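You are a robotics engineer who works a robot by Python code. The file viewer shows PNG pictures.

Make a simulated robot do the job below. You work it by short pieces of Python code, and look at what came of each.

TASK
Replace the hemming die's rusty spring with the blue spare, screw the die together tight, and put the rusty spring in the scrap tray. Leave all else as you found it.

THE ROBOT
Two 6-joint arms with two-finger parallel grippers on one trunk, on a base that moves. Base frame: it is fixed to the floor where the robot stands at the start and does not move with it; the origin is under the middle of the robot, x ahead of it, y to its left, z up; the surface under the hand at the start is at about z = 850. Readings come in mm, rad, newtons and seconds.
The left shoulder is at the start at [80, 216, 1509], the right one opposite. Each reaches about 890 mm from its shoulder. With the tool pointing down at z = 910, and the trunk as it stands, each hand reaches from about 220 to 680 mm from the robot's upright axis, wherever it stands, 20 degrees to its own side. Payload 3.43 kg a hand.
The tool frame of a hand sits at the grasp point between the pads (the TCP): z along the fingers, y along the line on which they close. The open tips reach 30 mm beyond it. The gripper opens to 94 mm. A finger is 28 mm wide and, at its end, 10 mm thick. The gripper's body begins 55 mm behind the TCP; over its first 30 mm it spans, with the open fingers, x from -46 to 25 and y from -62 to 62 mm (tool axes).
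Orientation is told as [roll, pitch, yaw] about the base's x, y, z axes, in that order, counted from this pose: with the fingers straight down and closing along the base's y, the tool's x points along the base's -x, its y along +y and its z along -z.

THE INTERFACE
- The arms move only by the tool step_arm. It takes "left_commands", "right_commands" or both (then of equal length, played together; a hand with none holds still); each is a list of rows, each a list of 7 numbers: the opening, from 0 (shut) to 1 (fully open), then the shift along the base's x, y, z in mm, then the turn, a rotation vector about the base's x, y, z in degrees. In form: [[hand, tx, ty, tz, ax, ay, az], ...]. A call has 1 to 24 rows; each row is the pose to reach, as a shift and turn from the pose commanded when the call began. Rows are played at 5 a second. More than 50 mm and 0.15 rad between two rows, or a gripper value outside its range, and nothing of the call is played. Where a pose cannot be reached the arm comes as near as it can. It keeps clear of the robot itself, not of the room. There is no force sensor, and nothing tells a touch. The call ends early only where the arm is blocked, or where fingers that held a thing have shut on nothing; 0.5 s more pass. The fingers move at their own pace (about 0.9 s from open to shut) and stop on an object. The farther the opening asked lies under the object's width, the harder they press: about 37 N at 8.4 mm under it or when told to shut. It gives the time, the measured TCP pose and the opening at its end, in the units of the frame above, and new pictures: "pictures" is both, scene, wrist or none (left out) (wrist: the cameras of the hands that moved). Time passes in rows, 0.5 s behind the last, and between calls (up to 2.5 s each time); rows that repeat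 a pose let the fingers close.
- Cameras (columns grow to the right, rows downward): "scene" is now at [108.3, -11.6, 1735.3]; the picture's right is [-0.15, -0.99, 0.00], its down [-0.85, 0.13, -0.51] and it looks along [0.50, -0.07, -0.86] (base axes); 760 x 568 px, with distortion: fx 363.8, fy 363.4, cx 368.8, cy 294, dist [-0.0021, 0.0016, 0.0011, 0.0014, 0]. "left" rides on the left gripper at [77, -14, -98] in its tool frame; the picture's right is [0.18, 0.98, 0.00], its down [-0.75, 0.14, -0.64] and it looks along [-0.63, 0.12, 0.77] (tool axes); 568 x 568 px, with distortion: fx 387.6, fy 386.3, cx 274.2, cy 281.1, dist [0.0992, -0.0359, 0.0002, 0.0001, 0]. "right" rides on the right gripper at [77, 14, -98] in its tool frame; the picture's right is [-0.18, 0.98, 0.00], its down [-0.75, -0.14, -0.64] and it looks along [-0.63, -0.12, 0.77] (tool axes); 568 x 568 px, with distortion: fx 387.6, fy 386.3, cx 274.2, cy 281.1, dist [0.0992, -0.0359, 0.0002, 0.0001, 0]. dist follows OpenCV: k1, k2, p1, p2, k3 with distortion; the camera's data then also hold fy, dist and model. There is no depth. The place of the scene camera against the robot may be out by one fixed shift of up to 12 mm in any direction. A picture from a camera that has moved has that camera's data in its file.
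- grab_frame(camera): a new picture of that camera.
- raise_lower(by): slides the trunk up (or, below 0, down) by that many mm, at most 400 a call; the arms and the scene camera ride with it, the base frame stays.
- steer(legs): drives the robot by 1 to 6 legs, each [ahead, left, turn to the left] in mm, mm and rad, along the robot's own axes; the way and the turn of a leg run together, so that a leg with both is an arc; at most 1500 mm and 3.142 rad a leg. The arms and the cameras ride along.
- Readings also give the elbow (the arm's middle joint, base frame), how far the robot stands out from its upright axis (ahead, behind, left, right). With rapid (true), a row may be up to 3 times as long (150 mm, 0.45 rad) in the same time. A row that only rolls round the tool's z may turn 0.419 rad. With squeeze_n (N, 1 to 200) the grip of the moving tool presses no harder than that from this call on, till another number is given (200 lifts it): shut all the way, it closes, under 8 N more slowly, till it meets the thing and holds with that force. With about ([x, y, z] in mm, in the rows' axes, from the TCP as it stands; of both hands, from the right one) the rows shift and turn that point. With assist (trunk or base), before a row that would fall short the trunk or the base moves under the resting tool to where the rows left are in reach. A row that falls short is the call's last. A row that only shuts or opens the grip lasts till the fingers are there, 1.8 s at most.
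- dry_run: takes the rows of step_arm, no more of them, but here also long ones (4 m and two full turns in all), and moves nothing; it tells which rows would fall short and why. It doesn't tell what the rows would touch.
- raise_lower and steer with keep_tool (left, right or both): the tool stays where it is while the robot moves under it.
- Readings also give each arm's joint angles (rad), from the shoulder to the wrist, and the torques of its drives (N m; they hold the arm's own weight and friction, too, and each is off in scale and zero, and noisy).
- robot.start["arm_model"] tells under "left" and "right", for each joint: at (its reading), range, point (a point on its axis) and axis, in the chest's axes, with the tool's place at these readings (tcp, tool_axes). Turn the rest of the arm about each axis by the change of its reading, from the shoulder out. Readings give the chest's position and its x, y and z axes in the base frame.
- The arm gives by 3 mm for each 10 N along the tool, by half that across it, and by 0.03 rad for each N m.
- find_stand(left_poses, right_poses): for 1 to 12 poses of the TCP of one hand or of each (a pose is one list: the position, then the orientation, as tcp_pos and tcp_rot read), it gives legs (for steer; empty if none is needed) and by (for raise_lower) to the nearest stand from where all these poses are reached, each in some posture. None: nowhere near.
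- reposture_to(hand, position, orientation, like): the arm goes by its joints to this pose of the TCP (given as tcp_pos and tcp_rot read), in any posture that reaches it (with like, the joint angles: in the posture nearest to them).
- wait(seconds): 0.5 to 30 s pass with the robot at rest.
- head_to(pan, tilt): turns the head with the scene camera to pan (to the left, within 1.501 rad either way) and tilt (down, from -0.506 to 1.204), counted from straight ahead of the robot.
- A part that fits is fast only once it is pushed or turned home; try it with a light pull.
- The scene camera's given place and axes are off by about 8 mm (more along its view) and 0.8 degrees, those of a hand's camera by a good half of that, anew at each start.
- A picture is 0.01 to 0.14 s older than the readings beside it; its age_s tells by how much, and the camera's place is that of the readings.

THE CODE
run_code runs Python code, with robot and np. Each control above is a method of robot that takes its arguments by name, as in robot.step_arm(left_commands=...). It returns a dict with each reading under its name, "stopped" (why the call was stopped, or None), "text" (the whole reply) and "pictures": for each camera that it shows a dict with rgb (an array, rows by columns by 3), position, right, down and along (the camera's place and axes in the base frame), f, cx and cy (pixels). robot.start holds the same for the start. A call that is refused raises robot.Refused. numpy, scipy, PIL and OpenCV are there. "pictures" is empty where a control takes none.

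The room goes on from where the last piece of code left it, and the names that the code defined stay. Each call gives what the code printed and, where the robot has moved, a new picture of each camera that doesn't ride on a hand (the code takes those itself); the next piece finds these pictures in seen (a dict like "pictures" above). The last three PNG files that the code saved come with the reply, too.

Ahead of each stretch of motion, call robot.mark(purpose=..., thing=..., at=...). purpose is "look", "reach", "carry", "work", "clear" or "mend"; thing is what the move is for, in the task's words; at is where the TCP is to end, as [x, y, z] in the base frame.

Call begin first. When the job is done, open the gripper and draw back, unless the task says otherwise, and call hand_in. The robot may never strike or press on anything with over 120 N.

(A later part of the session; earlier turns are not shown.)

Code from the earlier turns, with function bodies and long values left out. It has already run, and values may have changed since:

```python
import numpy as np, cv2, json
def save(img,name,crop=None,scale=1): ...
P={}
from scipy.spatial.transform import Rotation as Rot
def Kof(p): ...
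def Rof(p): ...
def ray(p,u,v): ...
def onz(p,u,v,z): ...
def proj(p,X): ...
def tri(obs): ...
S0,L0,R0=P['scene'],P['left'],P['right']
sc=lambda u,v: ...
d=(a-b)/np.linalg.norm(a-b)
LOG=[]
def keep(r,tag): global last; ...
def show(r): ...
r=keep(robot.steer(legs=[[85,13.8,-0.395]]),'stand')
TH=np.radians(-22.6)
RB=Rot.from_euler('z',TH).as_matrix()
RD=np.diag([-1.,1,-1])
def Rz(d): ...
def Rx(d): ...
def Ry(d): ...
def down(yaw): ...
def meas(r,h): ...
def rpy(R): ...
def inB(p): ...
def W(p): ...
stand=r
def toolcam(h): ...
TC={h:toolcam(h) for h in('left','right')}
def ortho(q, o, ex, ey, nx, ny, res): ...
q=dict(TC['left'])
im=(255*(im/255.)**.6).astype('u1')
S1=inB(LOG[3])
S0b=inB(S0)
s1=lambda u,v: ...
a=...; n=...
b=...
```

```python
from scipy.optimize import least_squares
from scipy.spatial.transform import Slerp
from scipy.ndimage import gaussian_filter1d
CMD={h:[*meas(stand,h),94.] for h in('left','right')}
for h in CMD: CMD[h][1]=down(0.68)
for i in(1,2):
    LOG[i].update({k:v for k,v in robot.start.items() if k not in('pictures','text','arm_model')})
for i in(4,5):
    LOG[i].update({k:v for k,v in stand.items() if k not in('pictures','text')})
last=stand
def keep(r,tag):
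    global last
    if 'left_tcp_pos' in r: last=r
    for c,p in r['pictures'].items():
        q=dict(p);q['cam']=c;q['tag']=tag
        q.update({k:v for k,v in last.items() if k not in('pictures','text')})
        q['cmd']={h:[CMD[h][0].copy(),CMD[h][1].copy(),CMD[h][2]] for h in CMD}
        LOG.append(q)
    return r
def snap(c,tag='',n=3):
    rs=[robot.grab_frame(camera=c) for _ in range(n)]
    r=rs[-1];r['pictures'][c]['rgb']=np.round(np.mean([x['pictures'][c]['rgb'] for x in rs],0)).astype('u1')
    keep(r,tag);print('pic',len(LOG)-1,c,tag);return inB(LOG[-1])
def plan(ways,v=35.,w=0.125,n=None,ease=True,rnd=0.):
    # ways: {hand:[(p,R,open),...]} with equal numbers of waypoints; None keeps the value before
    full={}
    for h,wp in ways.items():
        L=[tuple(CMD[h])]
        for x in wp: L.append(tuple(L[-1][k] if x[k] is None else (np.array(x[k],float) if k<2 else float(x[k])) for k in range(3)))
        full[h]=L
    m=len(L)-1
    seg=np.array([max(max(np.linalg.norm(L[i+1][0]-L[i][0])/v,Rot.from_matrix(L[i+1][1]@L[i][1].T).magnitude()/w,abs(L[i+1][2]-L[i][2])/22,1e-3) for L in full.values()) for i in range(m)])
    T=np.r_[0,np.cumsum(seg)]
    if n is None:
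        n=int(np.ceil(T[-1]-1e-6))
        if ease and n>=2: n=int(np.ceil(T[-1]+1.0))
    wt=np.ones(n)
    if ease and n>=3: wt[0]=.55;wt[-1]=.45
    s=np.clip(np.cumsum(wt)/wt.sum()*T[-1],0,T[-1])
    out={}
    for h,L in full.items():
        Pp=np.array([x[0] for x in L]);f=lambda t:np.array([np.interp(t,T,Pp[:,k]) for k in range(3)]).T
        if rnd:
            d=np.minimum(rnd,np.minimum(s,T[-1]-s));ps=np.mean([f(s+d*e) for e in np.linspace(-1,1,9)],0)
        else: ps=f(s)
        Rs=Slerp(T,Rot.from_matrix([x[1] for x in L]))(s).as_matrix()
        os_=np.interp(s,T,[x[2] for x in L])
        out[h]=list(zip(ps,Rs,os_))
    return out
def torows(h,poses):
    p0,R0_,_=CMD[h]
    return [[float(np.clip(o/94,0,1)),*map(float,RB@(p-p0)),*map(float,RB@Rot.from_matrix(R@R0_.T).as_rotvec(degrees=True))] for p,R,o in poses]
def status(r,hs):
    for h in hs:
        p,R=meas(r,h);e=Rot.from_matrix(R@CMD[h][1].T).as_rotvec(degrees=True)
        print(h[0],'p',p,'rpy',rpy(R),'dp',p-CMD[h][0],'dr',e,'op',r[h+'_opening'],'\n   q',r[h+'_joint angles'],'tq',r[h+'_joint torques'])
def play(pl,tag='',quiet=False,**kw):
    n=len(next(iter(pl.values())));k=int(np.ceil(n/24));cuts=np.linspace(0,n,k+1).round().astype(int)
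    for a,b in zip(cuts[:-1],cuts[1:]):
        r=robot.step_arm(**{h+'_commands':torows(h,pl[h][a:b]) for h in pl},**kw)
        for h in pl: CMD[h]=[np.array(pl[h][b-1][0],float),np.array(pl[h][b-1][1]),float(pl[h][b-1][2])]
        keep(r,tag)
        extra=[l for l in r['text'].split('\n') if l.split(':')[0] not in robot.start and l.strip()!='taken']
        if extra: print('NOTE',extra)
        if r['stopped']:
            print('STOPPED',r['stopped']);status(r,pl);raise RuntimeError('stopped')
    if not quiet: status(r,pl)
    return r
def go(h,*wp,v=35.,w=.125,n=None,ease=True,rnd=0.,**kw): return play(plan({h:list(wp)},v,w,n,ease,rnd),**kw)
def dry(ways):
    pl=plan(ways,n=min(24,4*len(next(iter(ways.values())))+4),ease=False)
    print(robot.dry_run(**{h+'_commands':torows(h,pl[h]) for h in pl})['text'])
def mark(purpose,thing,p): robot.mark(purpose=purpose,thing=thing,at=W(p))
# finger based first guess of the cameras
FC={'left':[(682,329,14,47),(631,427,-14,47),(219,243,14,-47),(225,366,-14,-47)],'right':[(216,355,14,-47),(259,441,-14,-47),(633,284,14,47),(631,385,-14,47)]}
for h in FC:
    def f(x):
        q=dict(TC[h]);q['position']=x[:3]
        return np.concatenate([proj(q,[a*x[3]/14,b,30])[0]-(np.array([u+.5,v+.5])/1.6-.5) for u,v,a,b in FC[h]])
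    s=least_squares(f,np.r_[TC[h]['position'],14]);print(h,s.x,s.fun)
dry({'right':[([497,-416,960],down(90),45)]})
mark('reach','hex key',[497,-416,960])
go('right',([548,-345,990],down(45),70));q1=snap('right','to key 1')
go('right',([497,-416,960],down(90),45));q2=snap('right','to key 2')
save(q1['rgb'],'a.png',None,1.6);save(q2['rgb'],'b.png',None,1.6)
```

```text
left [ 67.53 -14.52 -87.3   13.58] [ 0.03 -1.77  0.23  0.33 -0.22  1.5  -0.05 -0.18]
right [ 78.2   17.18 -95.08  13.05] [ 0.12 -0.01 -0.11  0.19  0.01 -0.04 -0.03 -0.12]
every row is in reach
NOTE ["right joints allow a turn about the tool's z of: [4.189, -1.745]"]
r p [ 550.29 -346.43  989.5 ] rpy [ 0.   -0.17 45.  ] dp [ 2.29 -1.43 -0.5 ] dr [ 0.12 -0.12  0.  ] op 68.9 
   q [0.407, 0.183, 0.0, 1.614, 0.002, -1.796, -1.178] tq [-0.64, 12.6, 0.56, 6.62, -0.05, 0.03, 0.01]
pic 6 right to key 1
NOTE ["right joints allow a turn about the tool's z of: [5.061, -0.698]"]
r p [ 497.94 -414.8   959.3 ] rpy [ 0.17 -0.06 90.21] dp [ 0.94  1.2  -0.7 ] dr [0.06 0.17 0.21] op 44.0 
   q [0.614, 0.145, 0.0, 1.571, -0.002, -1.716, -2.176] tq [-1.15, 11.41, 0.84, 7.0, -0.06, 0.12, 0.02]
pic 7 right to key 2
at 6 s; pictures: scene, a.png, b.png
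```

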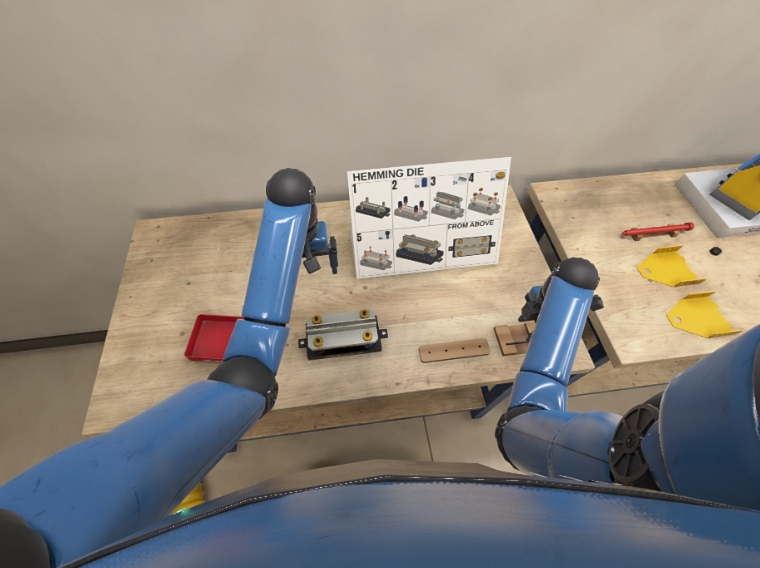

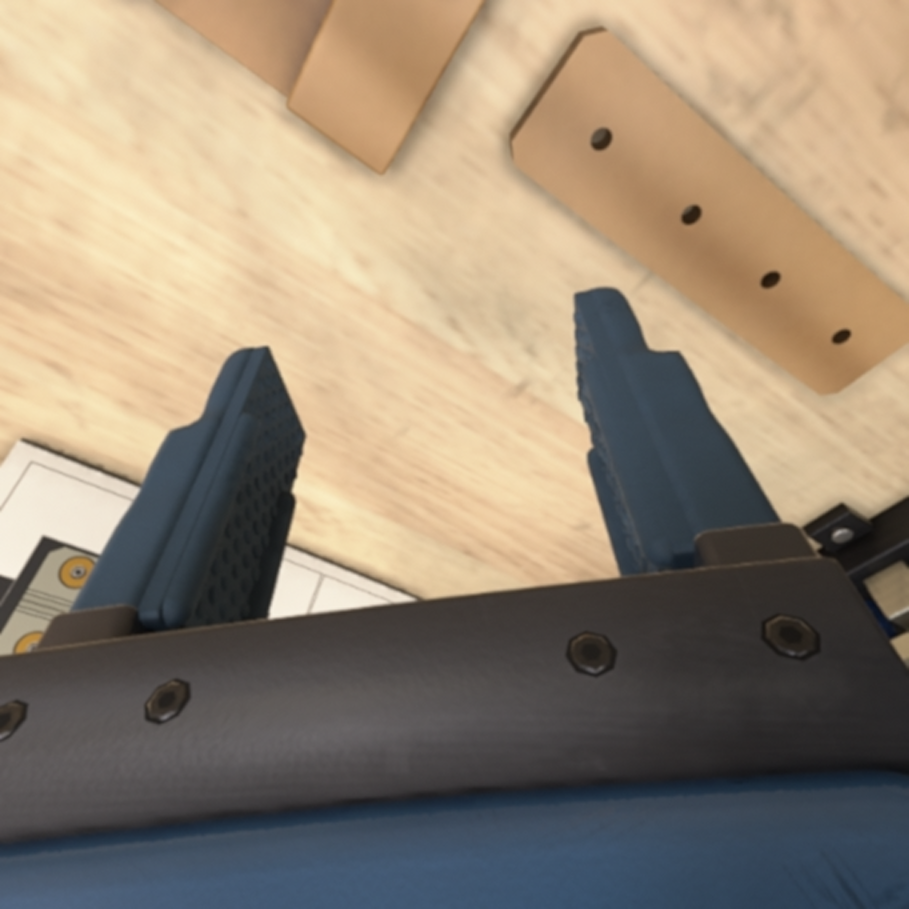

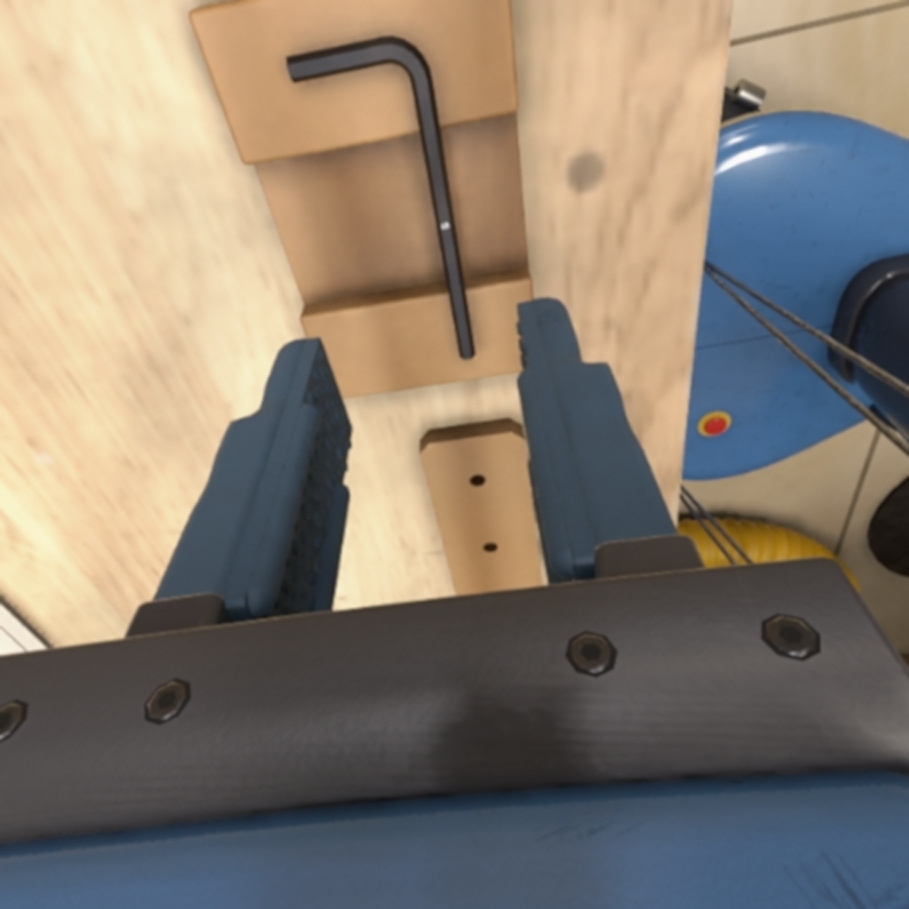

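```python
def orthon(M):
    U,_,V=np.linalg.svd(M);return U@V
NOM={'left':orthon(np.array([[0.1837,0.983,0],[-0.7543,0.141,-0.6411],[-0.6303,0.1178,0.7674]]).T),'right':orthon(np.array([[-0.1837,0.983,0],[-0.7543,-0.141,-0.6411],[-0.6303,-0.1178,0.7674]]).T)}
HE={'left':np.array([67.5,-14.5,-87.3,0,0,0.]),'right':np.array([78.2,17.2,-95.1,0,0,0.])}
DP={}   # picture -> correction of TCP pose (mm, deg)
ZB=850.
_mc={}
def tcp(i,dp=None):
    if i not in _mc: _mc[i]=meas(LOG[i],LOG[i]['cam'])
    p,R=_mc[i];d=DP.get(i,np.zeros(6)) if dp is None else dp
    return p+d[:3],cv2.Rodrigues(np.radians(d[3:]))[0]@R
def tcam(h,he=None,i=None):
    he=HE[h] if he is None else he
    q={k:P[h][k] for k in('f','fy','cx','cy','dist')};M=NOM[h]@cv2.Rodrigues(np.radians(he[3:6]))[0]
    q['position']=he[:3];q['right'],q['down'],q['along']=M.T
    if i is not None:q['rgb']=LOG[i]['rgb']
    return q
def cam(i,he=None,dp=None):
    q=tcam(LOG[i]['cam'],he,i);p,R=tcp(i,dp);M=R@Rof(q)
    q['position']=p+R@q['position'];q['right'],q['down'],q['along']=M.T
    return q
def top(q,c,z,half,res=.2,grid=10):
    # from above: ahead is up, left is left
    if np.isscalar(half): half=(half,half)
    ny,nx=int(2*half[0]/res),int(2*half[1]/res)
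    im=ortho(q,[c[0]+half[0],c[1]+half[1],z],[0,-1,0],[-1,0,0],nx,ny,res)
    if grid:
        o=im.copy()
        for a in np.arange(np.ceil((c[0]-half[0])/grid)*grid,c[0]+half[0],grid):
            y=int(round((c[0]+half[0]-a)/res));cv2.line(o,(0,y),(nx,y),(0,255,0),1)
        for l in np.arange(np.ceil((c[1]-half[1])/grid)*grid,c[1]+half[1],grid):
            x=int(round((c[1]+half[1]-l)/res));cv2.line(o,(x,0),(x,ny),(0,255,0),1)
        im=cv2.addWeighted(im,.65,o,.35,0)
        for a in np.arange(np.ceil((c[0]-half[0])/grid)*grid,c[0]+half[0],grid):
            cv2.putText(im,'%g'%a,(0,int((c[0]+half[0]-a)/res)),0,.4,(255,0,0),1)
        for l in np.arange(np.ceil((c[1]-half[1])/grid)*grid,c[1]+half[1],grid):
            cv2.putText(im,'%g'%l,(int((c[1]+half[1]-l)/res),10),0,.4,(255,0,0),1)
    return im
px=lambda u,v,s=1.6:((u+.5)/s-.5,(v+.5)/s-.5)
print('h4',tri([(cam(6),*px(601,138)),(cam(7),*px(478,480))]))
print('h3',tri([(cam(6),*px(691,214)),(cam(7),*px(490,547))]))
print('c',tri([(cam(6),*px(288,103)),(cam(7),*px(301,319))]))
save(np.vstack([np.hstack([top(cam(i),(600,-250),850,(200,280),.8,50) for i in ii]) for ii in((2,5),(6,7))]),'a.png')
save(top(cam(7),(505,-420),872,(50,70),.12),'b.png')
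```

```text
h4 (array([ 497.41, -315.51,  861.98]), [np.float64(0.8820532976165476), np.float64(0.8820532976166093)])
h3 (array([ 497.76, -272.53,  861.95]), [np.float64(0.7163055921356349), np.float64(0.7163055921354562)])
c (array([ 544.62, -402.75,  866.04]), [np.float64(0.5381946932070419), np.float64(0.5381946932068317)])
at 6 s; pictures: a.png, b.png
```

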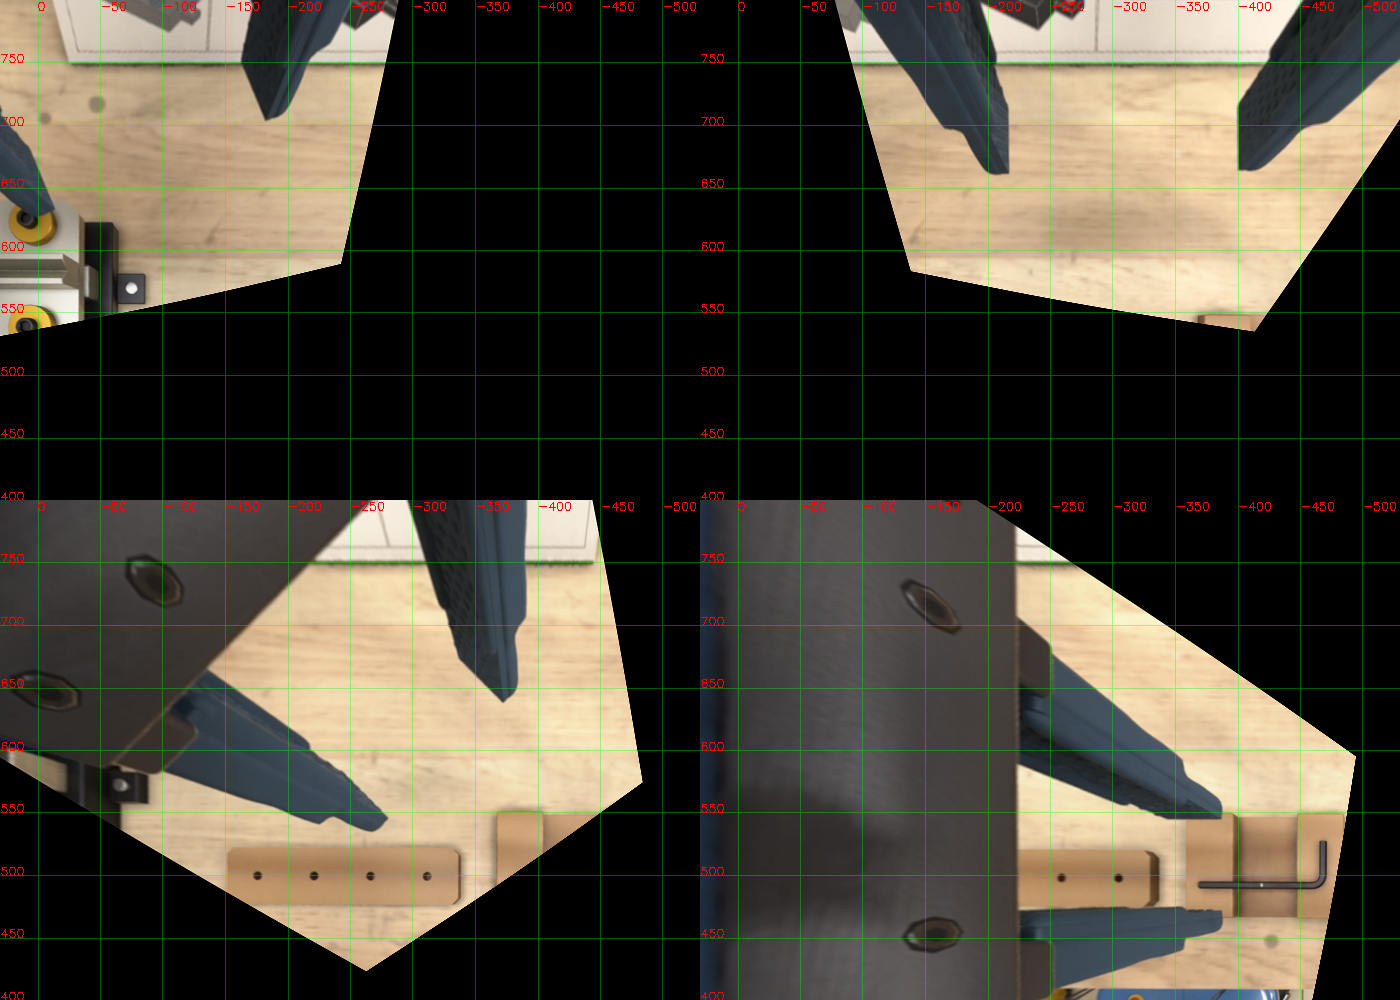

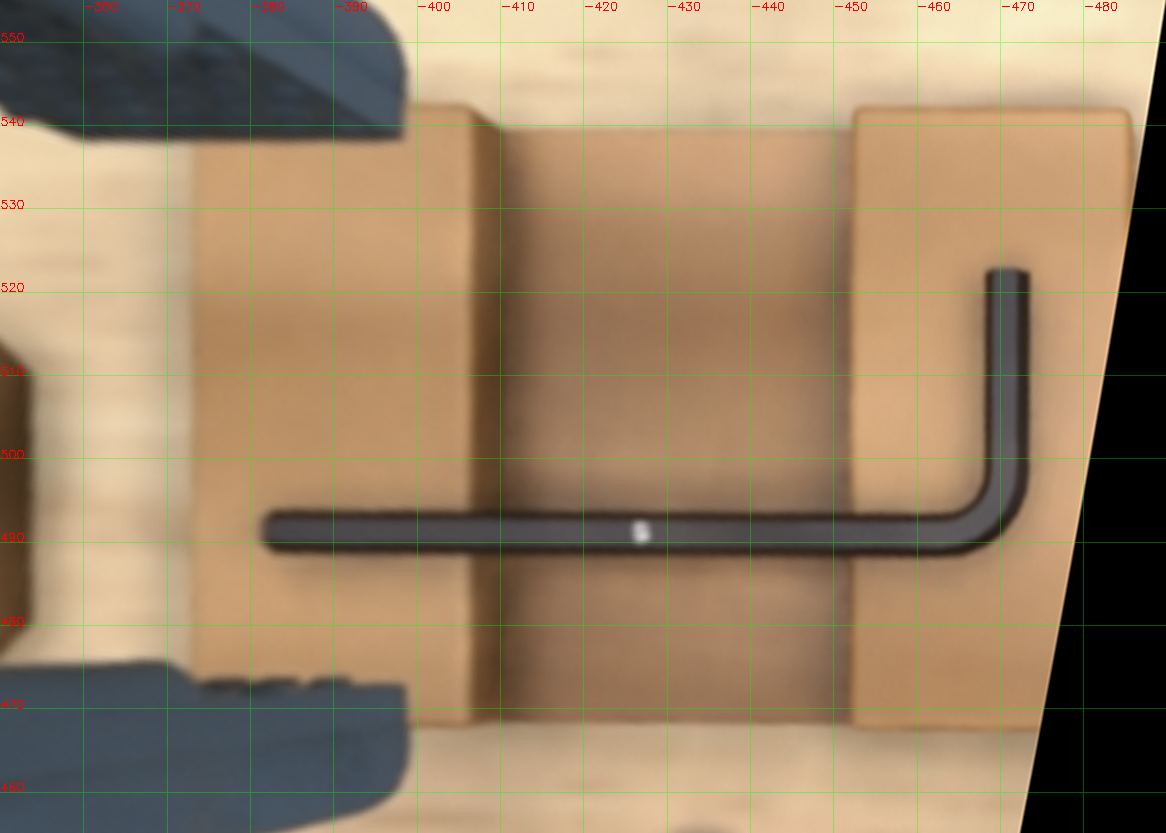

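```python
import time
RES=.6;A1,L1=1000.,460.;NY,NX=int(590/RES),int(1030/RES)
# boxes (a0,a1,l0,l1,height) that hide the bench
BOX={'die':(528,626,-52,140,100),'lugs':(555,595,-90,175,15),'strip':(470,525,-345,-155,16),'rest':(462,550,-490,-365,22),'poster':(742,1000,-450,-10,260),'tray':(500,700,230,430,35)}
def benchmap(i):
    q=cam(i);rgb=q['rgb'];hsv=cv2.cvtColor(cv2.GaussianBlur(rgb,(0,0),1),cv2.COLOR_RGB2HSV)
    m=((hsv[...,0]>8)&(hsv[...,0]<30)&(hsv[...,1]>35)&(hsv[...,1]<135)&(hsv[...,2]>105)).astype('u1')*255
    for b in list(BOX.values())+LOG[i].get('boxes',[]):
        C=np.array([[a,l,z] for a in np.linspace(b[0],b[1],6) for l in np.linspace(b[2],b[3],6) for z in np.linspace(ZB,ZB+b[4],4)])
        c=(C-q['position'])@Rof(q);ok=(c[:,2]>10)&(np.hypot(c[:,0],c[:,1])<1.45*c[:,2])
        if ok.sum()>2: cv2.fillConvexPoly(m,cv2.convexHull(proj(q,C[ok]).astype('i4')),0)
    m[:2]=0;m[-2:]=0;m[:,:2]=0;m[:,-2:]=0
    m=cv2.erode(m,np.ones((9,9),'u1'))
    f=lambda im:ortho({**q,'rgb':im},[A1,L1,ZB],[0,-1,0],[-1,0,0],NX,NY,RES)
    M=(f(m)>200).astype('f4');g=np.log(f(rgb).astype('f4')[...,1:].mean(2)+5)
    bl=lambda s:cv2.GaussianBlur(g*M,(0,0),s)/(cv2.GaussianBlur(M,(0,0),s)+1e-6)
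    return ((bl(1.3)-bl(5))*M).astype('f4'),M,q,ZB
BM={};PAIR={}
def match(i,j,H=20,S=12,nmax=24):
    (a,ma,qa,za),(b,mb,qb,zb)=BM[i],BM[j]
    ok=cv2.erode((ma*mb).astype('u1'),np.ones((2*H+1,2*H+1),'u1'));e=H+S+1;ok[:e]=0;ok[-e:]=0;ok[:,:e]=0;ok[:,-e:]=0
    if ok.sum()<20: return np.zeros((0,4))
    x0,y0,w_,h_=cv2.boundingRect(ok);sl=(slice(y0-H,y0+h_+H),slice(x0-H,x0+w_+H))
    pts=cv2.goodFeaturesToTrack(a[sl].copy(),60,.02,18,mask=ok[sl].copy(),blockSize=25);out=[]
    if pts is None: return np.zeros((0,4))
    for x,y in pts[:,0].astype(int)+[x0-H,y0-H]:
        c=cv2.matchTemplate(b[y-H-S:y+H+S+1,x-H-S:x+H+S+1],a[y-H:y+H+1,x-H:x+H+1],cv2.TM_CCOEFF_NORMED)
        v,u=np.unravel_index(c.argmax(),c.shape)
        if c[v,u]<.78 or min(u,v)<1 or max(u,v)>2*S-1: continue
        g=np.array([c[v,u+1]-c[v,u-1],c[v+1,u]-c[v-1,u]])/2;hxy=(c[v+1,u+1]+c[v-1,u-1]-c[v+1,u-1]-c[v-1,u+1])/4
        Hs=np.array([[c[v,u+1]+c[v,u-1]-2*c[v,u],hxy],[hxy,c[v+1,u]+c[v-1,u]-2*c[v,u]]])
        if np.linalg.eigvalsh(Hs).max()>-.015: continue
        d=-np.linalg.solve(Hs,g)
        if abs(d).max()>1.2: continue
        X=[A1-y*RES,L1-x*RES,za];Y=[A1-(y+v-S+d[1])*RES,L1-(x+u-S+d[0])*RES,zb]
        out.append(np.r_[proj(qa,X)[0],proj(qb,Y)[0]])
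        if len(out)>=nmax:break
    return np.array(out).reshape(-1,4)
def addpic(*ii):
    for i in ii:
        BM[i]=benchmap(i)
        for j in BM:
            if j!=i:
                m=match(i,j)
                if len(m)>=3: PAIR[(i,j)]=m
        print(i,{j:len(m) for (k,j),m in PAIR.items() if k==i})
def nrm(uv):
    n=cv2.undistortPoints(np.array(uv,float).reshape(-1,1,2),Kof(P['left']),P['left']['dist'])[:,0];return np.c_[n,np.ones(len(n))]
PTS={}  # name -> {pic:(u,v)}
FING={h:[(*px(u,v),a/14,b) for u,v,a,b in FC[h]] for h in FC}
FW=np.array([13.2,30.])
XP={}
def BA(free=None,verbose=True):
    global ZB
    allp=sorted(set(BM)|{i for o in PTS.values() for i in o});glob=free is None;free=allp if glob else list(free)
    prs=[(i,j,nrm(m[:,:2]),nrm(m[:,2:])) for (i,j),m in PAIR.items() if i in free or j in free]
    pts={n:{i:nrm(uv)[0] for i,uv in o.items()} for n,o in PTS.items() if len(o)>1 and any(i in free for i in o)}
    G0=np.r_[HE['left'],HE['right'],ZB,FW]
    x0=np.r_[G0 if glob else [],np.concatenate([DP.get(i,np.zeros(6)) for i in free])];ng=15 if glob else 0
    for i in allp: tcp(i)
    cache={}
    def f(x,rep=False):
        g=x[:15] if glob else G0;he={'left':g[:6],'right':g[6:12]};zb=g[12];C={};res=[]
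        for i in allp:
            d=x[ng+6*free.index(i):][:6] if i in free else DP.get(i,np.zeros(6));h=LOG[i]['cam'];key=(i,d.tobytes(),he[h].tobytes())
            if key not in cache: q=cam(i,he[h],d);cache[key]=(q['position'],Rof(q))
            C[i]=cache[key]
            if i in free: res.append(d/np.array([.7,.7,.6,.1,.1,.1])/(2 if i<3 else 1))
        e=[]
        for i,j,a,b in prs:
            da=a@C[i][1].T;db=b@C[j][1].T;ta=(zb-C[i][0][2])/da[:,2:];tb=(zb-C[j][0][2])/db[:,2:]
            e.append((((C[i][0]+da*ta)-(C[j][0]+db*tb))[:,:2]/np.hypot(ta,tb)*387/.35).ravel())
        e=np.concatenate(e) if e else np.zeros(1);res.append(e/(1+(e/2)**2)**.35)
        for n,o in pts.items():
            D=np.array([C[i][1]@v for i,v in o.items()]);D/=np.linalg.norm(D,axis=1)[:,None];O=np.array([C[i][0] for i in o])
            M=np.eye(3)-D[:,:,None]*D[:,None,:];X=np.linalg.solve(M.sum(0),np.einsum('kij,kj->i',M,O))
            wv=1/np.linalg.norm(X-O,axis=1);Mw=M*wv[:,None,None]**2;X=np.linalg.solve(Mw.sum(0),np.einsum('kij,kj->i',Mw,O))
            r_=np.einsum('kij,kj->ki',M,X-O)/np.linalg.norm(X-O,axis=1)[:,None]*387;res.append(r_.ravel()/.5)
            if rep:
                XP[n]=X
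                if verbose: print('  ',n,X,'px',np.linalg.norm(r_,axis=1))
        if glob:
            for h in he:
                q=tcam(h,he[h]);F=np.array(FING[h]);r_=(proj(q,np.c_[F[:,2]*g[13],F[:,3],np.full(len(F),g[14])])-F[:,:2]).ravel();res.append(r_/.8)
                res.append((he[h]-np.r_[TC[h]['position'],0,0,0])/np.array([6,4,6,.5,.5,.5]))
                if rep and verbose: print('  fing',h,r_)
            res.append([(g[13]-13.3)/.6,(g[14]-30)/.7,(zb-850)/5])
        if rep: print('bench px rms',np.sqrt(np.mean(np.minimum(e**2,25)))*.35,len(e))
        return np.concatenate(res)
    x=x0.copy()
    for it in range(8):
        r0=f(x);J=np.array([(f(x+1e-4*e_)-r0)/1e-4 for e_ in np.eye(len(x))]).T;cache.clear()
        dx=-np.linalg.solve(J.T@J,J.T@r0);t=1
        while t>.01 and (f(x+t*dx)**2).sum()>(r0**2).sum(): t/=2
        x=x+t*dx
        if abs(t*dx).max()<.01: break
    sd=np.sqrt(np.diag(np.linalg.inv(J.T@J)));f(x,True)
    if glob:
        HE['left'],HE['right'],ZB=x[:6].copy(),x[6:12].copy(),x[12];FW[:]=x[13:15];print('HE',HE,'ZB',ZB,FW,'\nsd',sd[:15])
    for k,i in enumerate(free):
        DP[i]=x[ng+6*k:][:6].copy()
        if verbose and (k>=len(free)-8): print('  dp',i,DP[i],'sd',sd[ng+6*k:][:3])
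t=time.time()
addpic(1,2,4,5,6,7)
PTS['h4']={6:px(601,138),7:px(478,480)};PTS['h3']={6:px(691,214),7:px(490,547)};PTS['restc']={6:px(288,103),7:px(301,319)}
PTS['boltR']={2:px(539,68),6:px(842,535)}
BA();print(time.time()-t)
```

```text
1 {}
2 {}
4 {1: 7, 2: 18}
5 {2: 12}
6 {5: 24}
7 {5: 24, 6: 24}
   h4 [ 497.34 -313.32  858.71] px [0.15 0.17]
   h3 [ 497.71 -269.4   858.53] px [0.05 0.06]
   restc [ 545.39 -402.21  862.58] px [0.66 0.64]
   boltR [568.37 -74.96 858.41] px [0.03 0.04]
  fing left [-0.11 -0.44  0.27  0.5   0.18  1.24 -0.22 -1.47]
  fing right [ 0.32 -0.29  0.54  1.1  -0.38 -0.65 -0.43  0.51]
bench px rms 0.12787265386909732 218
HE {'left': array([ 67.22, -14.74, -87.57,   0.11,   0.13,  -0.22]), 'right': array([ 78.38,  16.52, -95.88,   0.12,   0.25,   0.23])} ZB 848.0166670408918 [13.36 29.79] 
sd [0.51 0.5  0.8  0.23 0.18 0.11 0.33 0.36 0.79 0.1  0.12 0.11 0.97 0.12 0.68]
  dp 1 [ 0.92 -0.17 -0.34 -0.04  0.04 -0.07] sd [0.92 0.98 1.04]
  dp 2 [ 0.25  0.38  0.64  0.04 -0.02 -0.03] sd [0.65 0.74 0.63]
  dp 4 [-0.2  -0.25  0.2  -0.01 -0.01  0.03] sd [0.59 0.61 0.53]
  dp 5 [-0.63  0.5   0.09  0.02  0.   -0.01] sd [0.45 0.47 0.38]
  dp 6 [-0.29  0.55 -0.44  0.04  0.04 -0.03] sd [0.42 0.43 0.39]
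  dp 7 [ 0.82 -0.84  0.11 -0.04 -0.06  0.01] sd [0.49 0.56 0.44]
3.7152204513549805
at 6 s; pictures: none, as the robot has not moved
```

```python
save(top(cam(7),(505,-420),865,(50,70),.12),'b.png')
q=cam(7)
print('block corner',onz(q,*px(301,319),862.6),onz(q,*px(246,163),862.6),onz(q,*px(516,112),862.6),onz(q,*px(530,277),862.6))
for z in(850,852,854): print(z,onz(q,*px(305,305),z),onz(q,*px(257,168),z))
def hand_over(K,al,gap=31.5):
    # K: point of the long arm between the left pads
    RL=Rx(-al)@RD;RR=Rx(90-al)@RD
    return (np.array(K)-RL[:,2]*18.5,RL),(np.array(K)+[gap,0,0]-RR[:,2]*22,RR)
for al in(45,35):
    (pl_,RL),(pr_,RR)=hand_over([520,-10,1040],al)
    dry({'left':[(pl_-RL[:,2]*60,RL,25),(pl_,RL,25)],'right':[(pr_,RR,5),(pr_,RR,5)]})
```

```text
block corner [ 545.77 -402.2   862.6 ] [ 544.98 -451.67  862.6 ] [ 467.74 -450.78  862.6 ] [ 467.73 -403.01  862.6 ]
850 [ 546.7 -401.2  850. ] [ 546.32 -447.02  850.  ]
852 [ 546.08 -402.11  852.  ] [ 545.7  -447.48  852.  ]
854 [ 545.45 -403.01  854.  ] [ 545.08 -447.94  854.  ]
right hand would fall short: row 4, 5, 6, 7, 8 (row 4: joint 5 at its end (1 is at the shoulder); short by 10.0 mm and 0.035 rad; another posture of the arm reaches the last pose; with assist the robot looks for a place from which the rows are in reach)
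right hand would fall short: row 4, 5, 6, 7, 8, 9, 10 (row 4: joint 5 at its end (1 is at the shoulder); short by 29.0 mm and 0.122 rad; another posture of the arm reaches the last pose; with assist the robot looks for a place from which the rows are in reach)
at 6 s; pictures: scene, b.png
```

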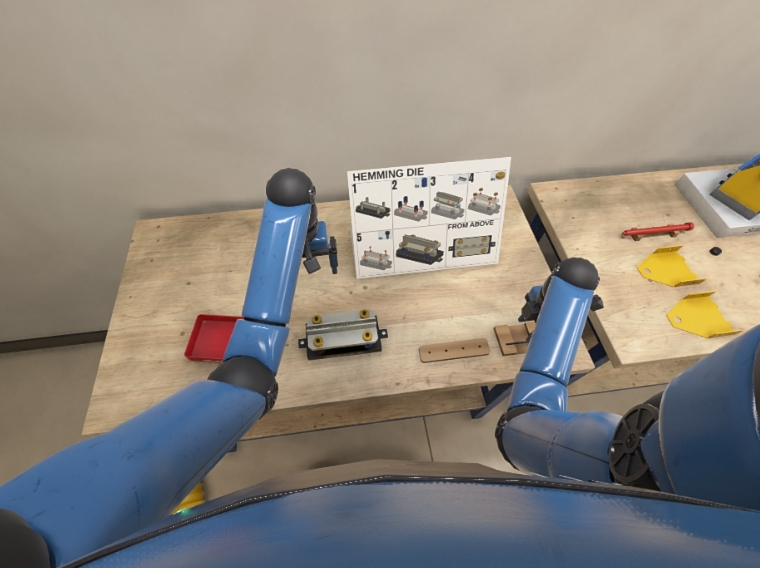

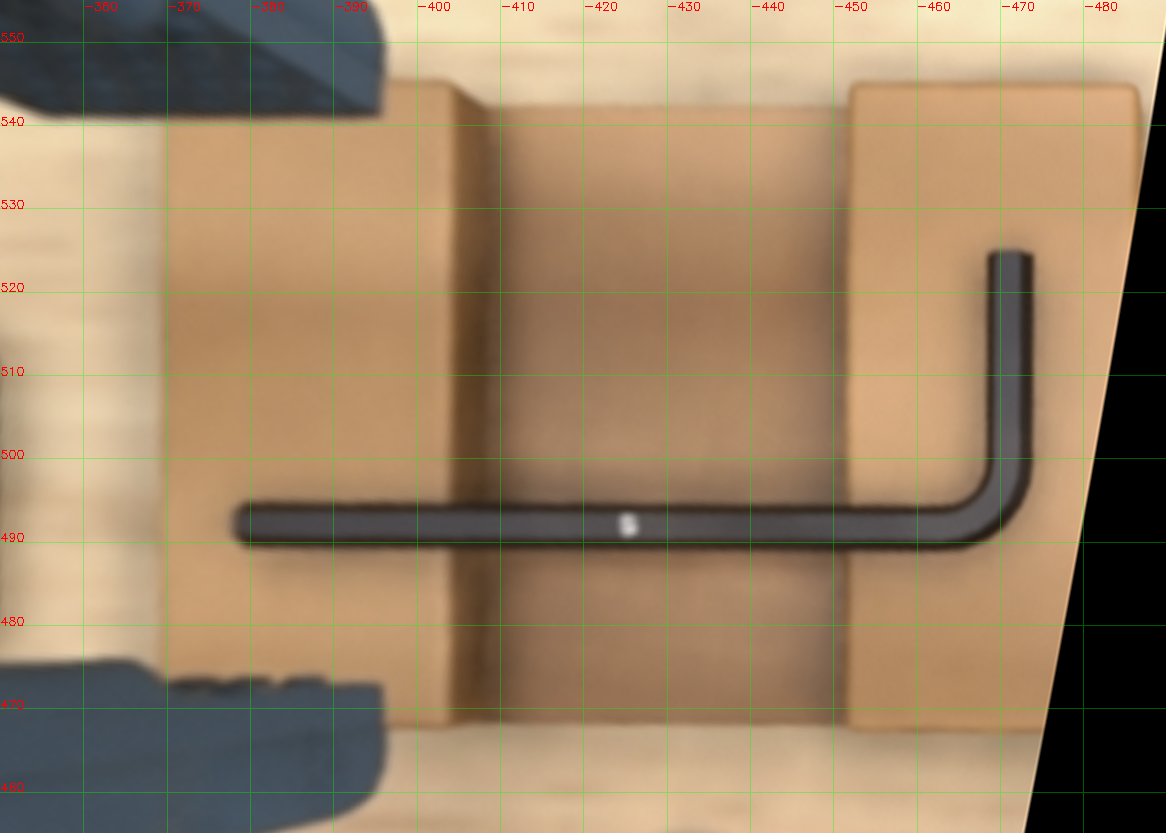

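```python
AM={h:{k:np.array(v,float) for k,v in robot.start['arm_model'][h].items()} for h in CMD}
def chest(r=None):
    r=r or last
    return RB.T@np.array(r['chest position']),RB.T@orthon(np.array(r['chest axes']).T)
JI=[0,1,3,4,5,6]
def fk(h,q,ch=None):
    m=AM[h];c,Rc=ch or chest();R=Rc.copy();t=c.copy();ax=[];pt=[]
    for k in JI:
        a=m['axis'][k]/np.linalg.norm(m['axis'][k]);ax.append(R@a);pt.append(R@m['point'][k]+t)
        Rk=cv2.Rodrigues(a*(q[k]-m['at'][k]))[0];t=R@(m['point'][k]-Rk@m['point'][k])+t;R=R@Rk
    return R@m['tcp']+t,R@orthon(m['tool_axes'].T),np.array(ax),np.array(pt)
def ik(h,p,R,q0=None,ch=None):
    q=np.array(last[h+'_joint angles'] if q0 is None else q0,float);ch=ch or chest()
    for it in range(60):
        pp,RR,ax,pt=fk(h,q,ch);e=np.r_[(p-pp)/300,cv2.Rodrigues(R@RR.T)[0][:,0]]
        if np.linalg.norm(e)<1e-5:break
        J=np.r_[np.cross(ax,pp-pt).T/300,ax.T];d=J.T@np.linalg.solve(J@J.T+1e-4*np.eye(6),e);q[JI]+=d*min(1,.3/abs(d).max())
    rg=AM[h]['range'][JI];mar=np.minimum(q[JI]-rg[:,0],rg[:,1]-q[JI])
    return q,(mar.min() if np.linalg.norm(e)<1e-3 else -9),int(mar.argmin())
def check(pl,ch=None):
    ok=True
    for h in pl:
        q=None;ms=[]
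        for p,R,o in pl[h]:
            q,m,k=ik(h,p,R,q,ch);ms.append((round(float(m),2),k))
        print('check',h,len(ms),'rows, min margin',min(ms),'end q',q);ok&=min(ms)[0]>-0.005
    return ok
print(fk('right',last['right_joint angles'])[0],meas(last,'right')[0],tcp(7)[0])
def hand_over(K,al,pit=0,yaw=0,gap=32.):
    G=Rz(yaw)@Ry(-pit);RL=G@Rx(-al)@RD;RR=G@Rx(90-al)@RD
    return (np.array(K)-RL[:,2]*18.5,RL),(np.array(K)+G[:,0]*gap-RR[:,2]*21,RR)
for K in([520,-10,1040],[560,-10,1040],[560,-60,1000],[560,-100,980]):
  for pit in(0,15,30):
    (pl_,RL),(pr_,RR)=hand_over(K,45,pit)
    print(K,pit,ik('left',pl_,RL),ik('left',pl_-RL[:,2]*50,RL)[1:],ik('right',pr_,RR))
(pl_,RL),(pr_,RR)=hand_over([560,-60,1000],45,15)
dry({'left':[(pl_-RL[:,2]*60,RL,25),(pl_,RL,25)],'right':[(pr_,RR,5),(pr_,RR,5)]})
```

```text
[ 498.26 -415.81  959.82] [ 497.94 -414.8   959.3 ] [ 498.76 -415.64  959.41]
[520, -10, 1040] 0 (array([-0.28,  0.07,  0.  ,  1.77,  0.75, -1.58,  0.37]), np.float64(0.4276303737866487), 4) (np.float64(0.2852920918934798), 4) (array([-0.02,  0.1 ,  0.  ,  1.73,  0.8 , -1.73,  0.22]), np.float64(0.2754914824371357), 4)
[520, -10, 1040] 15 (array([-0.31, -0.04,  0.  ,  1.88,  0.69, -1.38,  0.21]), np.float64(0.6268015209835787), 4) (np.float64(0.482648968554483), 4) (array([-0.03, -0.01,  0.  ,  1.87,  0.77, -1.57,  0.05]), np.float64(0.44165088030719146), 4)
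[520, -10, 1040] 30 (array([-0.35, -0.15,  0.  ,  1.93,  0.66, -1.14,  0.03]), np.float64(0.6316400997259353), 2) (np.float64(0.4779580496707858), 2) (array([-0.04, -0.13,  0.  ,  1.97,  0.78, -1.36, -0.15]), np.float64(0.5951249015059734), 2)
[560, -10, 1040] 0 (array([-0.25,  0.17,  0.  ,  1.64,  0.76, -1.58,  0.34]), np.float64(0.4304098101237166), 4) (np.float64(0.2934144172714608), 4) (array([-0.02,  0.21,  0.  ,  1.59,  0.79, -1.71,  0.19]), np.float64(0.29586993478750045), 4)
[560, -10, 1040] 15 (array([-0.28,  0.06,  0.  ,  1.76,  0.7 , -1.39,  0.18]), np.float64(0.6179063429720326), 4) (np.float64(0.47694417164686675), 4) (array([-0.03,  0.1 ,  0.  ,  1.75,  0.77, -1.56,  0.04]), np.float64(0.4518300713312453), 4)
[560, -10, 1040] 30 (array([-0.31, -0.04,  0.  ,  1.83,  0.68, -1.16,  0.  ]), np.float64(0.7368854730808327), 2) (np.float64(0.5797925000062092), 2) (array([-0.03, -0.02,  0.  ,  1.86,  0.78, -1.36, -0.15]), np.float64(0.6444490137342398), 4)
[560, -60, 1000] 0 (array([-0.37,  0.21,  0.  ,  1.47,  0.74, -1.4 ,  0.33]), np.float64(0.6064576375214388), 4) (np.float64(0.4656749046152229), 4) (array([ 0.09,  0.21,  0.  ,  1.47,  0.79, -1.71,  0.02]), np.float64(0.30162131187724284), 4)
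[560, -60, 1000] 15 (array([-0.4 ,  0.1 ,  0.  ,  1.59,  0.68, -1.21,  0.19]), np.float64(0.7976449477002421), 4) (np.float64(0.6576766121215336), 4) (array([ 0.1 ,  0.09,  0.  ,  1.63,  0.8 , -1.56, -0.14]), np.float64(0.4498007691616428), 4)
[560, -60, 1000] 30 (array([-0.44,  0.  ,  0.  ,  1.65,  0.64, -0.98,  0.03]), np.float64(0.9112797923821201), 2) (np.float64(0.7293410249549919), 2) (array([ 0.11, -0.02,  0.  ,  1.74,  0.85, -1.38, -0.34]), np.float64(0.6267567272206596), 4)
[560, -100, 980] 0 (array([-0.45,  0.26,  0.  ,  1.34,  0.73, -1.28,  0.34]), np.float64(0.7228197539153336), 4) (np.float64(0.5788682336452944), 4) (array([ 0.19,  0.23,  0.  ,  1.38,  0.78, -1.72, -0.09]), np.float64(0.2857627665932172), 4)
[560, -100, 980] 15 (array([-0.49,  0.15,  0.  ,  1.47,  0.66, -1.09,  0.22]), np.float64(0.9126613796420511), 4) (np.float64(0.7721534602330511), 4) (array([ 0.2 ,  0.11,  0.  ,  1.55,  0.82, -1.58, -0.26]), np.float64(0.422603696366326), 4)
[560, -100, 980] 30 (array([-0.54,  0.06,  0.  ,  1.53,  0.61, -0.86,  0.08]), np.float64(1.0373333767989956), 2) (np.float64(0.8355199400197921), 2) (array([ 0.23, -0.01,  0.  ,  1.66,  0.89, -1.42, -0.47]), np.float64(0.5827422172747352), 4)
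every row is in reach
at 6 s; pictures: scene
```

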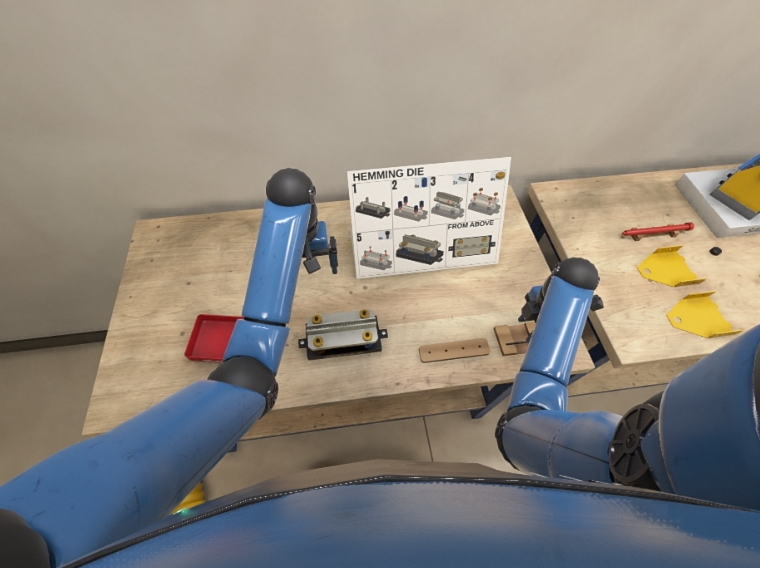

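```python
CMD['right'][0]=CMD['right'][0]+[1.7,0,-.7]
KEYP=np.array([492,-421.5,886.5]);KEYR=down(89.5)
mark('reach','hex key',KEYP)
go('right',(KEYP+[0,0,25],KEYR,24),(KEYP,KEYR,20),v=22,rnd=.5)
q=snap('right','at key');i=len(LOG)-1;addpic(i)
print(fk('right',last['right_joint angles'])[0])
save(q['rgb'],'a.png',None,1.6);save(top(cam(i),(500,-430),865,(35,55),.1),'b.png')
```

```text
NOTE ["right joints allow a turn about the tool's z of: [5.061, -0.698]"]
r p [ 491.18 -421.72  884.2 ] rpy [ 0.34 -0.11 89.75] dp [-0.82 -0.22 -2.3 ] dr [0.12 0.34 0.25] op 21.0 
   q [0.639, 0.162, 0.0, 1.316, -0.002, -1.482, -2.192] tq [-0.61, 10.75, 0.31, 6.55, -0.09, 0.1, -0.05]
pic 8 right at key
8 {5: 8, 6: 8, 7: 7}
[ 490.99 -423.24  885.84]
at 8 s; pictures: scene, a.png, b.png
```

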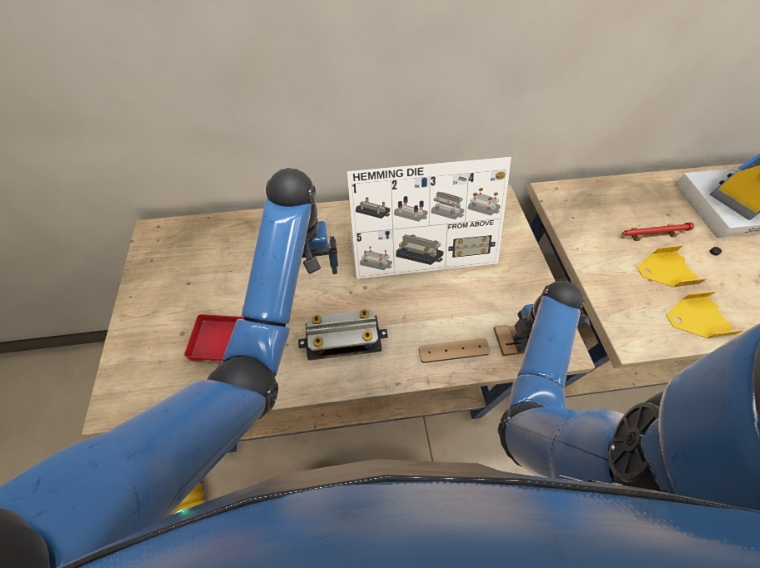

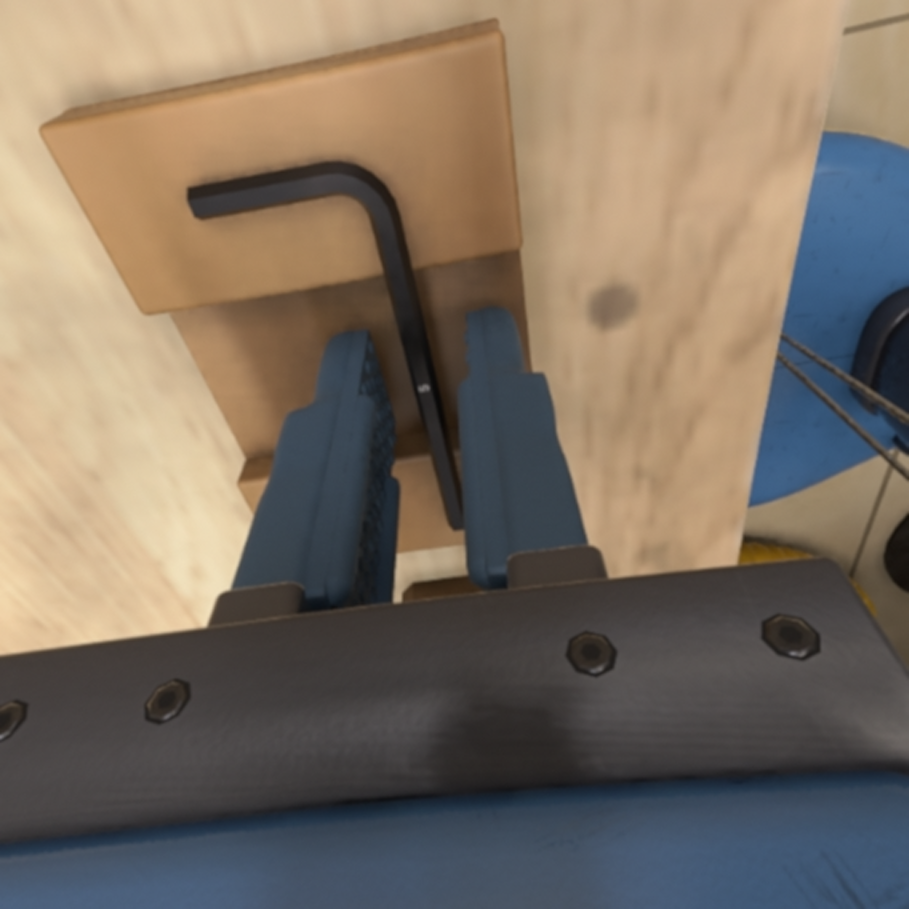

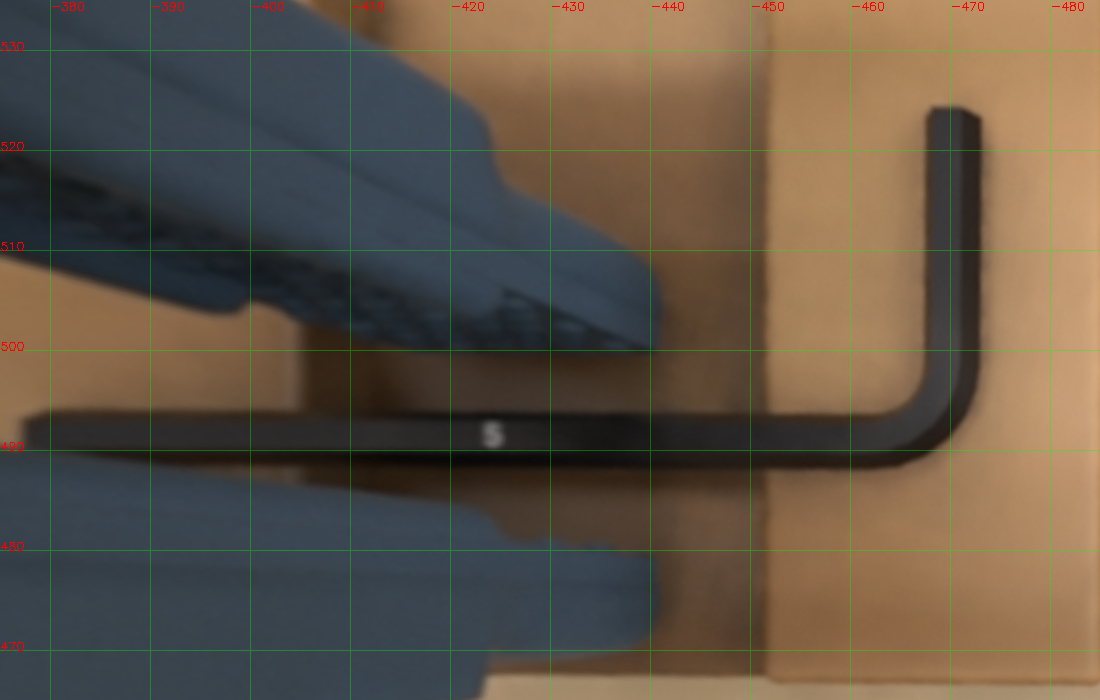

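```python
READ=[]
_keep=keep
def keep(r,tag):
    if 'left_tcp_pos' in r: READ.append({**{k:v for k,v in r.items() if k not in('pictures','text')},'tag':tag,'cmd':{h:[CMD[h][0].copy(),CMD[h][1].copy(),CMD[h][2]] for h in CMD}})
    return _keep(r,tag)
def best(r,h,pic=None):
    p1,R1=meas(r,h);p2,R2=fk(h,r[h+'_joint angles'],chest(r))[:2];ps=[p1,p2];Rs=[R1,R2];w=[1,.6]
    if pic is not None:
        q=inB(pic);R3=orthon(Rof(q))@NOM[h].T;ps.append(q['position']-R3@TC[h]['position']);Rs.append(R3);w.append(1)
    return np.average(ps,0,w),orthon(np.average(Rs,0,w))
def tcp(i,dp=None):
    if i not in _mc: _mc[i]=best(LOG[i],LOG[i]['cam'],LOG[i])
    p,R=_mc[i];d=DP.get(i,np.zeros(6)) if dp is None else dp
    return p+d[:3],cv2.Rodrigues(np.radians(d[3:]))[0]@R
_mc.clear()
def status(r,hs):
    for h in hs:
        p,R=best(r,h);e=Rot.from_matrix(R@CMD[h][1].T).as_rotvec(degrees=True)
        print(h[0],'p',p,'rpy',rpy(R),'dp',p-CMD[h][0],'dr',e,'op',r[h+'_opening'],'chest z',r['chest position'][2],'\n   q',r[h+'_joint angles'],'tq',r[h+'_joint torques'])
def play(pl,tag='',quiet=False,**kw):
    n=len(next(iter(pl.values())));k=int(np.ceil(n/24));cuts=np.linspace(0,n,k+1).round().astype(int)
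    for a,b in zip(cuts[:-1],cuts[1:]):
        r=robot.step_arm(**{h+'_commands':torows(h,pl[h][a:b]) for h in pl},**kw)
        for h in pl: CMD[h]=[np.array(pl[h][b-1][0],float),np.array(pl[h][b-1][1]),float(pl[h][b-1][2])]
        keep(r,tag)
        extra=[l for l in r['text'].split('\n') if l.split(':')[0] not in robot.start and l.strip()!='taken' and 'joints allow' not in l]
        if extra: print('NOTE',extra)
        if r['stopped']:
            print('STOPPED',r['stopped']);status(r,pl);raise RuntimeError('stopped')
    if not quiet: status(r,pl)
    return r
def grip(h,o,**kw): return play({h:[(CMD[h][0],CMD[h][1],o)]},**kw)
def shot(h,tag='',n=3):
    snap(h,tag,n);return len(LOG)-1
PTS['five']={7:px(445,226),8:px(423.5,388)};PTS['rest2']={7:px(246,163),8:px(144,315)};PTS['rest3']={7:px(516,112),8:px(521,248)}
BA()
mark('reach','hex key',KEYP)
grip('right',0);i0=shot('right','key gripped')
mark('carry','hex key',[575,-75,1015])
go('right',(KEYP+[0,0,22],None,None),(KEYP+[14,12,50],down(82),None),v=22,rnd=.4)
i1=shot('right','key lifted')
save(np.hstack([LOG[i0]['rgb'],LOG[i1]['rgb']]),'a.png',None,1.3)
```

```text
h4 [ 496.83 -313.    858.01] px [0.14 0.15]
   h3 [ 497.25 -269.02  857.8 ] px [0.06 0.06]
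   restc [ 544.82 -402.04  862.05] px [0.68 0.66]
   boltR [568.1  -74.65 857.82] px [0.05 0.08]
   five [ 491.35 -425.83  866.63] px [0.19 0.13]
   rest2 [ 544.09 -451.86  863.2 ] px [0.22 0.16]
   rest3 [ 466.68 -449.89  859.09] px [0.43 0.28]
  fing left [-0.13 -0.45  0.27  0.54  0.14  1.22 -0.21 -1.5 ]
  fing right [ 0.34 -0.25  0.6   1.1  -0.39 -0.66 -0.39  0.5 ]
bench px rms 0.07092085998365523 264
HE {'left': array([ 67.22, -14.52, -87.62,   0.14,   0.05,  -0.24]), 'right': array([ 78.44,  16.68, -95.84,   0.08,   0.19,   0.23])} ZB 847.636997779279 [13.36 29.78] 
sd [0.51 0.47 0.8  0.22 0.17 0.1  0.31 0.34 0.79 0.09 0.11 0.1  0.9  0.12 0.68]
  dp 1 [ 0.36 -0.44 -0.15 -0.04  0.02 -0.03] sd [0.91 0.97 1.03]
  dp 2 [ 0.19 -0.08  0.28  0.   -0.01 -0.03] sd [0.63 0.69 0.58]
  dp 4 [ 0.01 -0.08  0.16 -0.01 -0.01  0.02] sd [0.59 0.6  0.52]
  dp 5 [-0.61  0.52  0.08  0.02  0.   -0.02] sd [0.43 0.45 0.36]
  dp 6 [-0.45  0.32 -0.24  0.04  0.04 -0.02] sd [0.39 0.39 0.37]
  dp 7 [ 0.57 -0.13 -0.16 -0.03 -0.01 -0.01] sd [0.41 0.44 0.37]
  dp 8 [ 0.35 -0.49  0.17  0.01 -0.04  0.01] sd [0.42 0.46 0.36]
r p [ 491.3  -421.53  884.53] rpy [ 0.22 -0.04 89.36] dp [-0.7  -0.03 -1.97] dr [ 0.04  0.22 -0.14] op 4.6 chest z 1508.6 
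   q [0.635, 0.161, 0.0, 1.316, -0.002, -1.48, -2.182] tq [-0.81, 11.72, 0.87, 6.59, 0.01, 0.07, 0.0]
pic 9 right key gripped
r p [ 504.75 -407.95  934.95] rpy [ 0.14  0.18 81.94] dp [-1.25  1.55 -1.55] dr [-0.16  0.16 -0.06] op 4.5 chest z 1508.6 
   q [0.588, 0.15, 0.0, 1.485, -0.003, -1.637, -2.007] tq [0.21, 11.63, 0.68, 6.14, 0.06, 0.16, 0.05]
pic 10 right key lifted
at 10 s; pictures: scene, a.png
```

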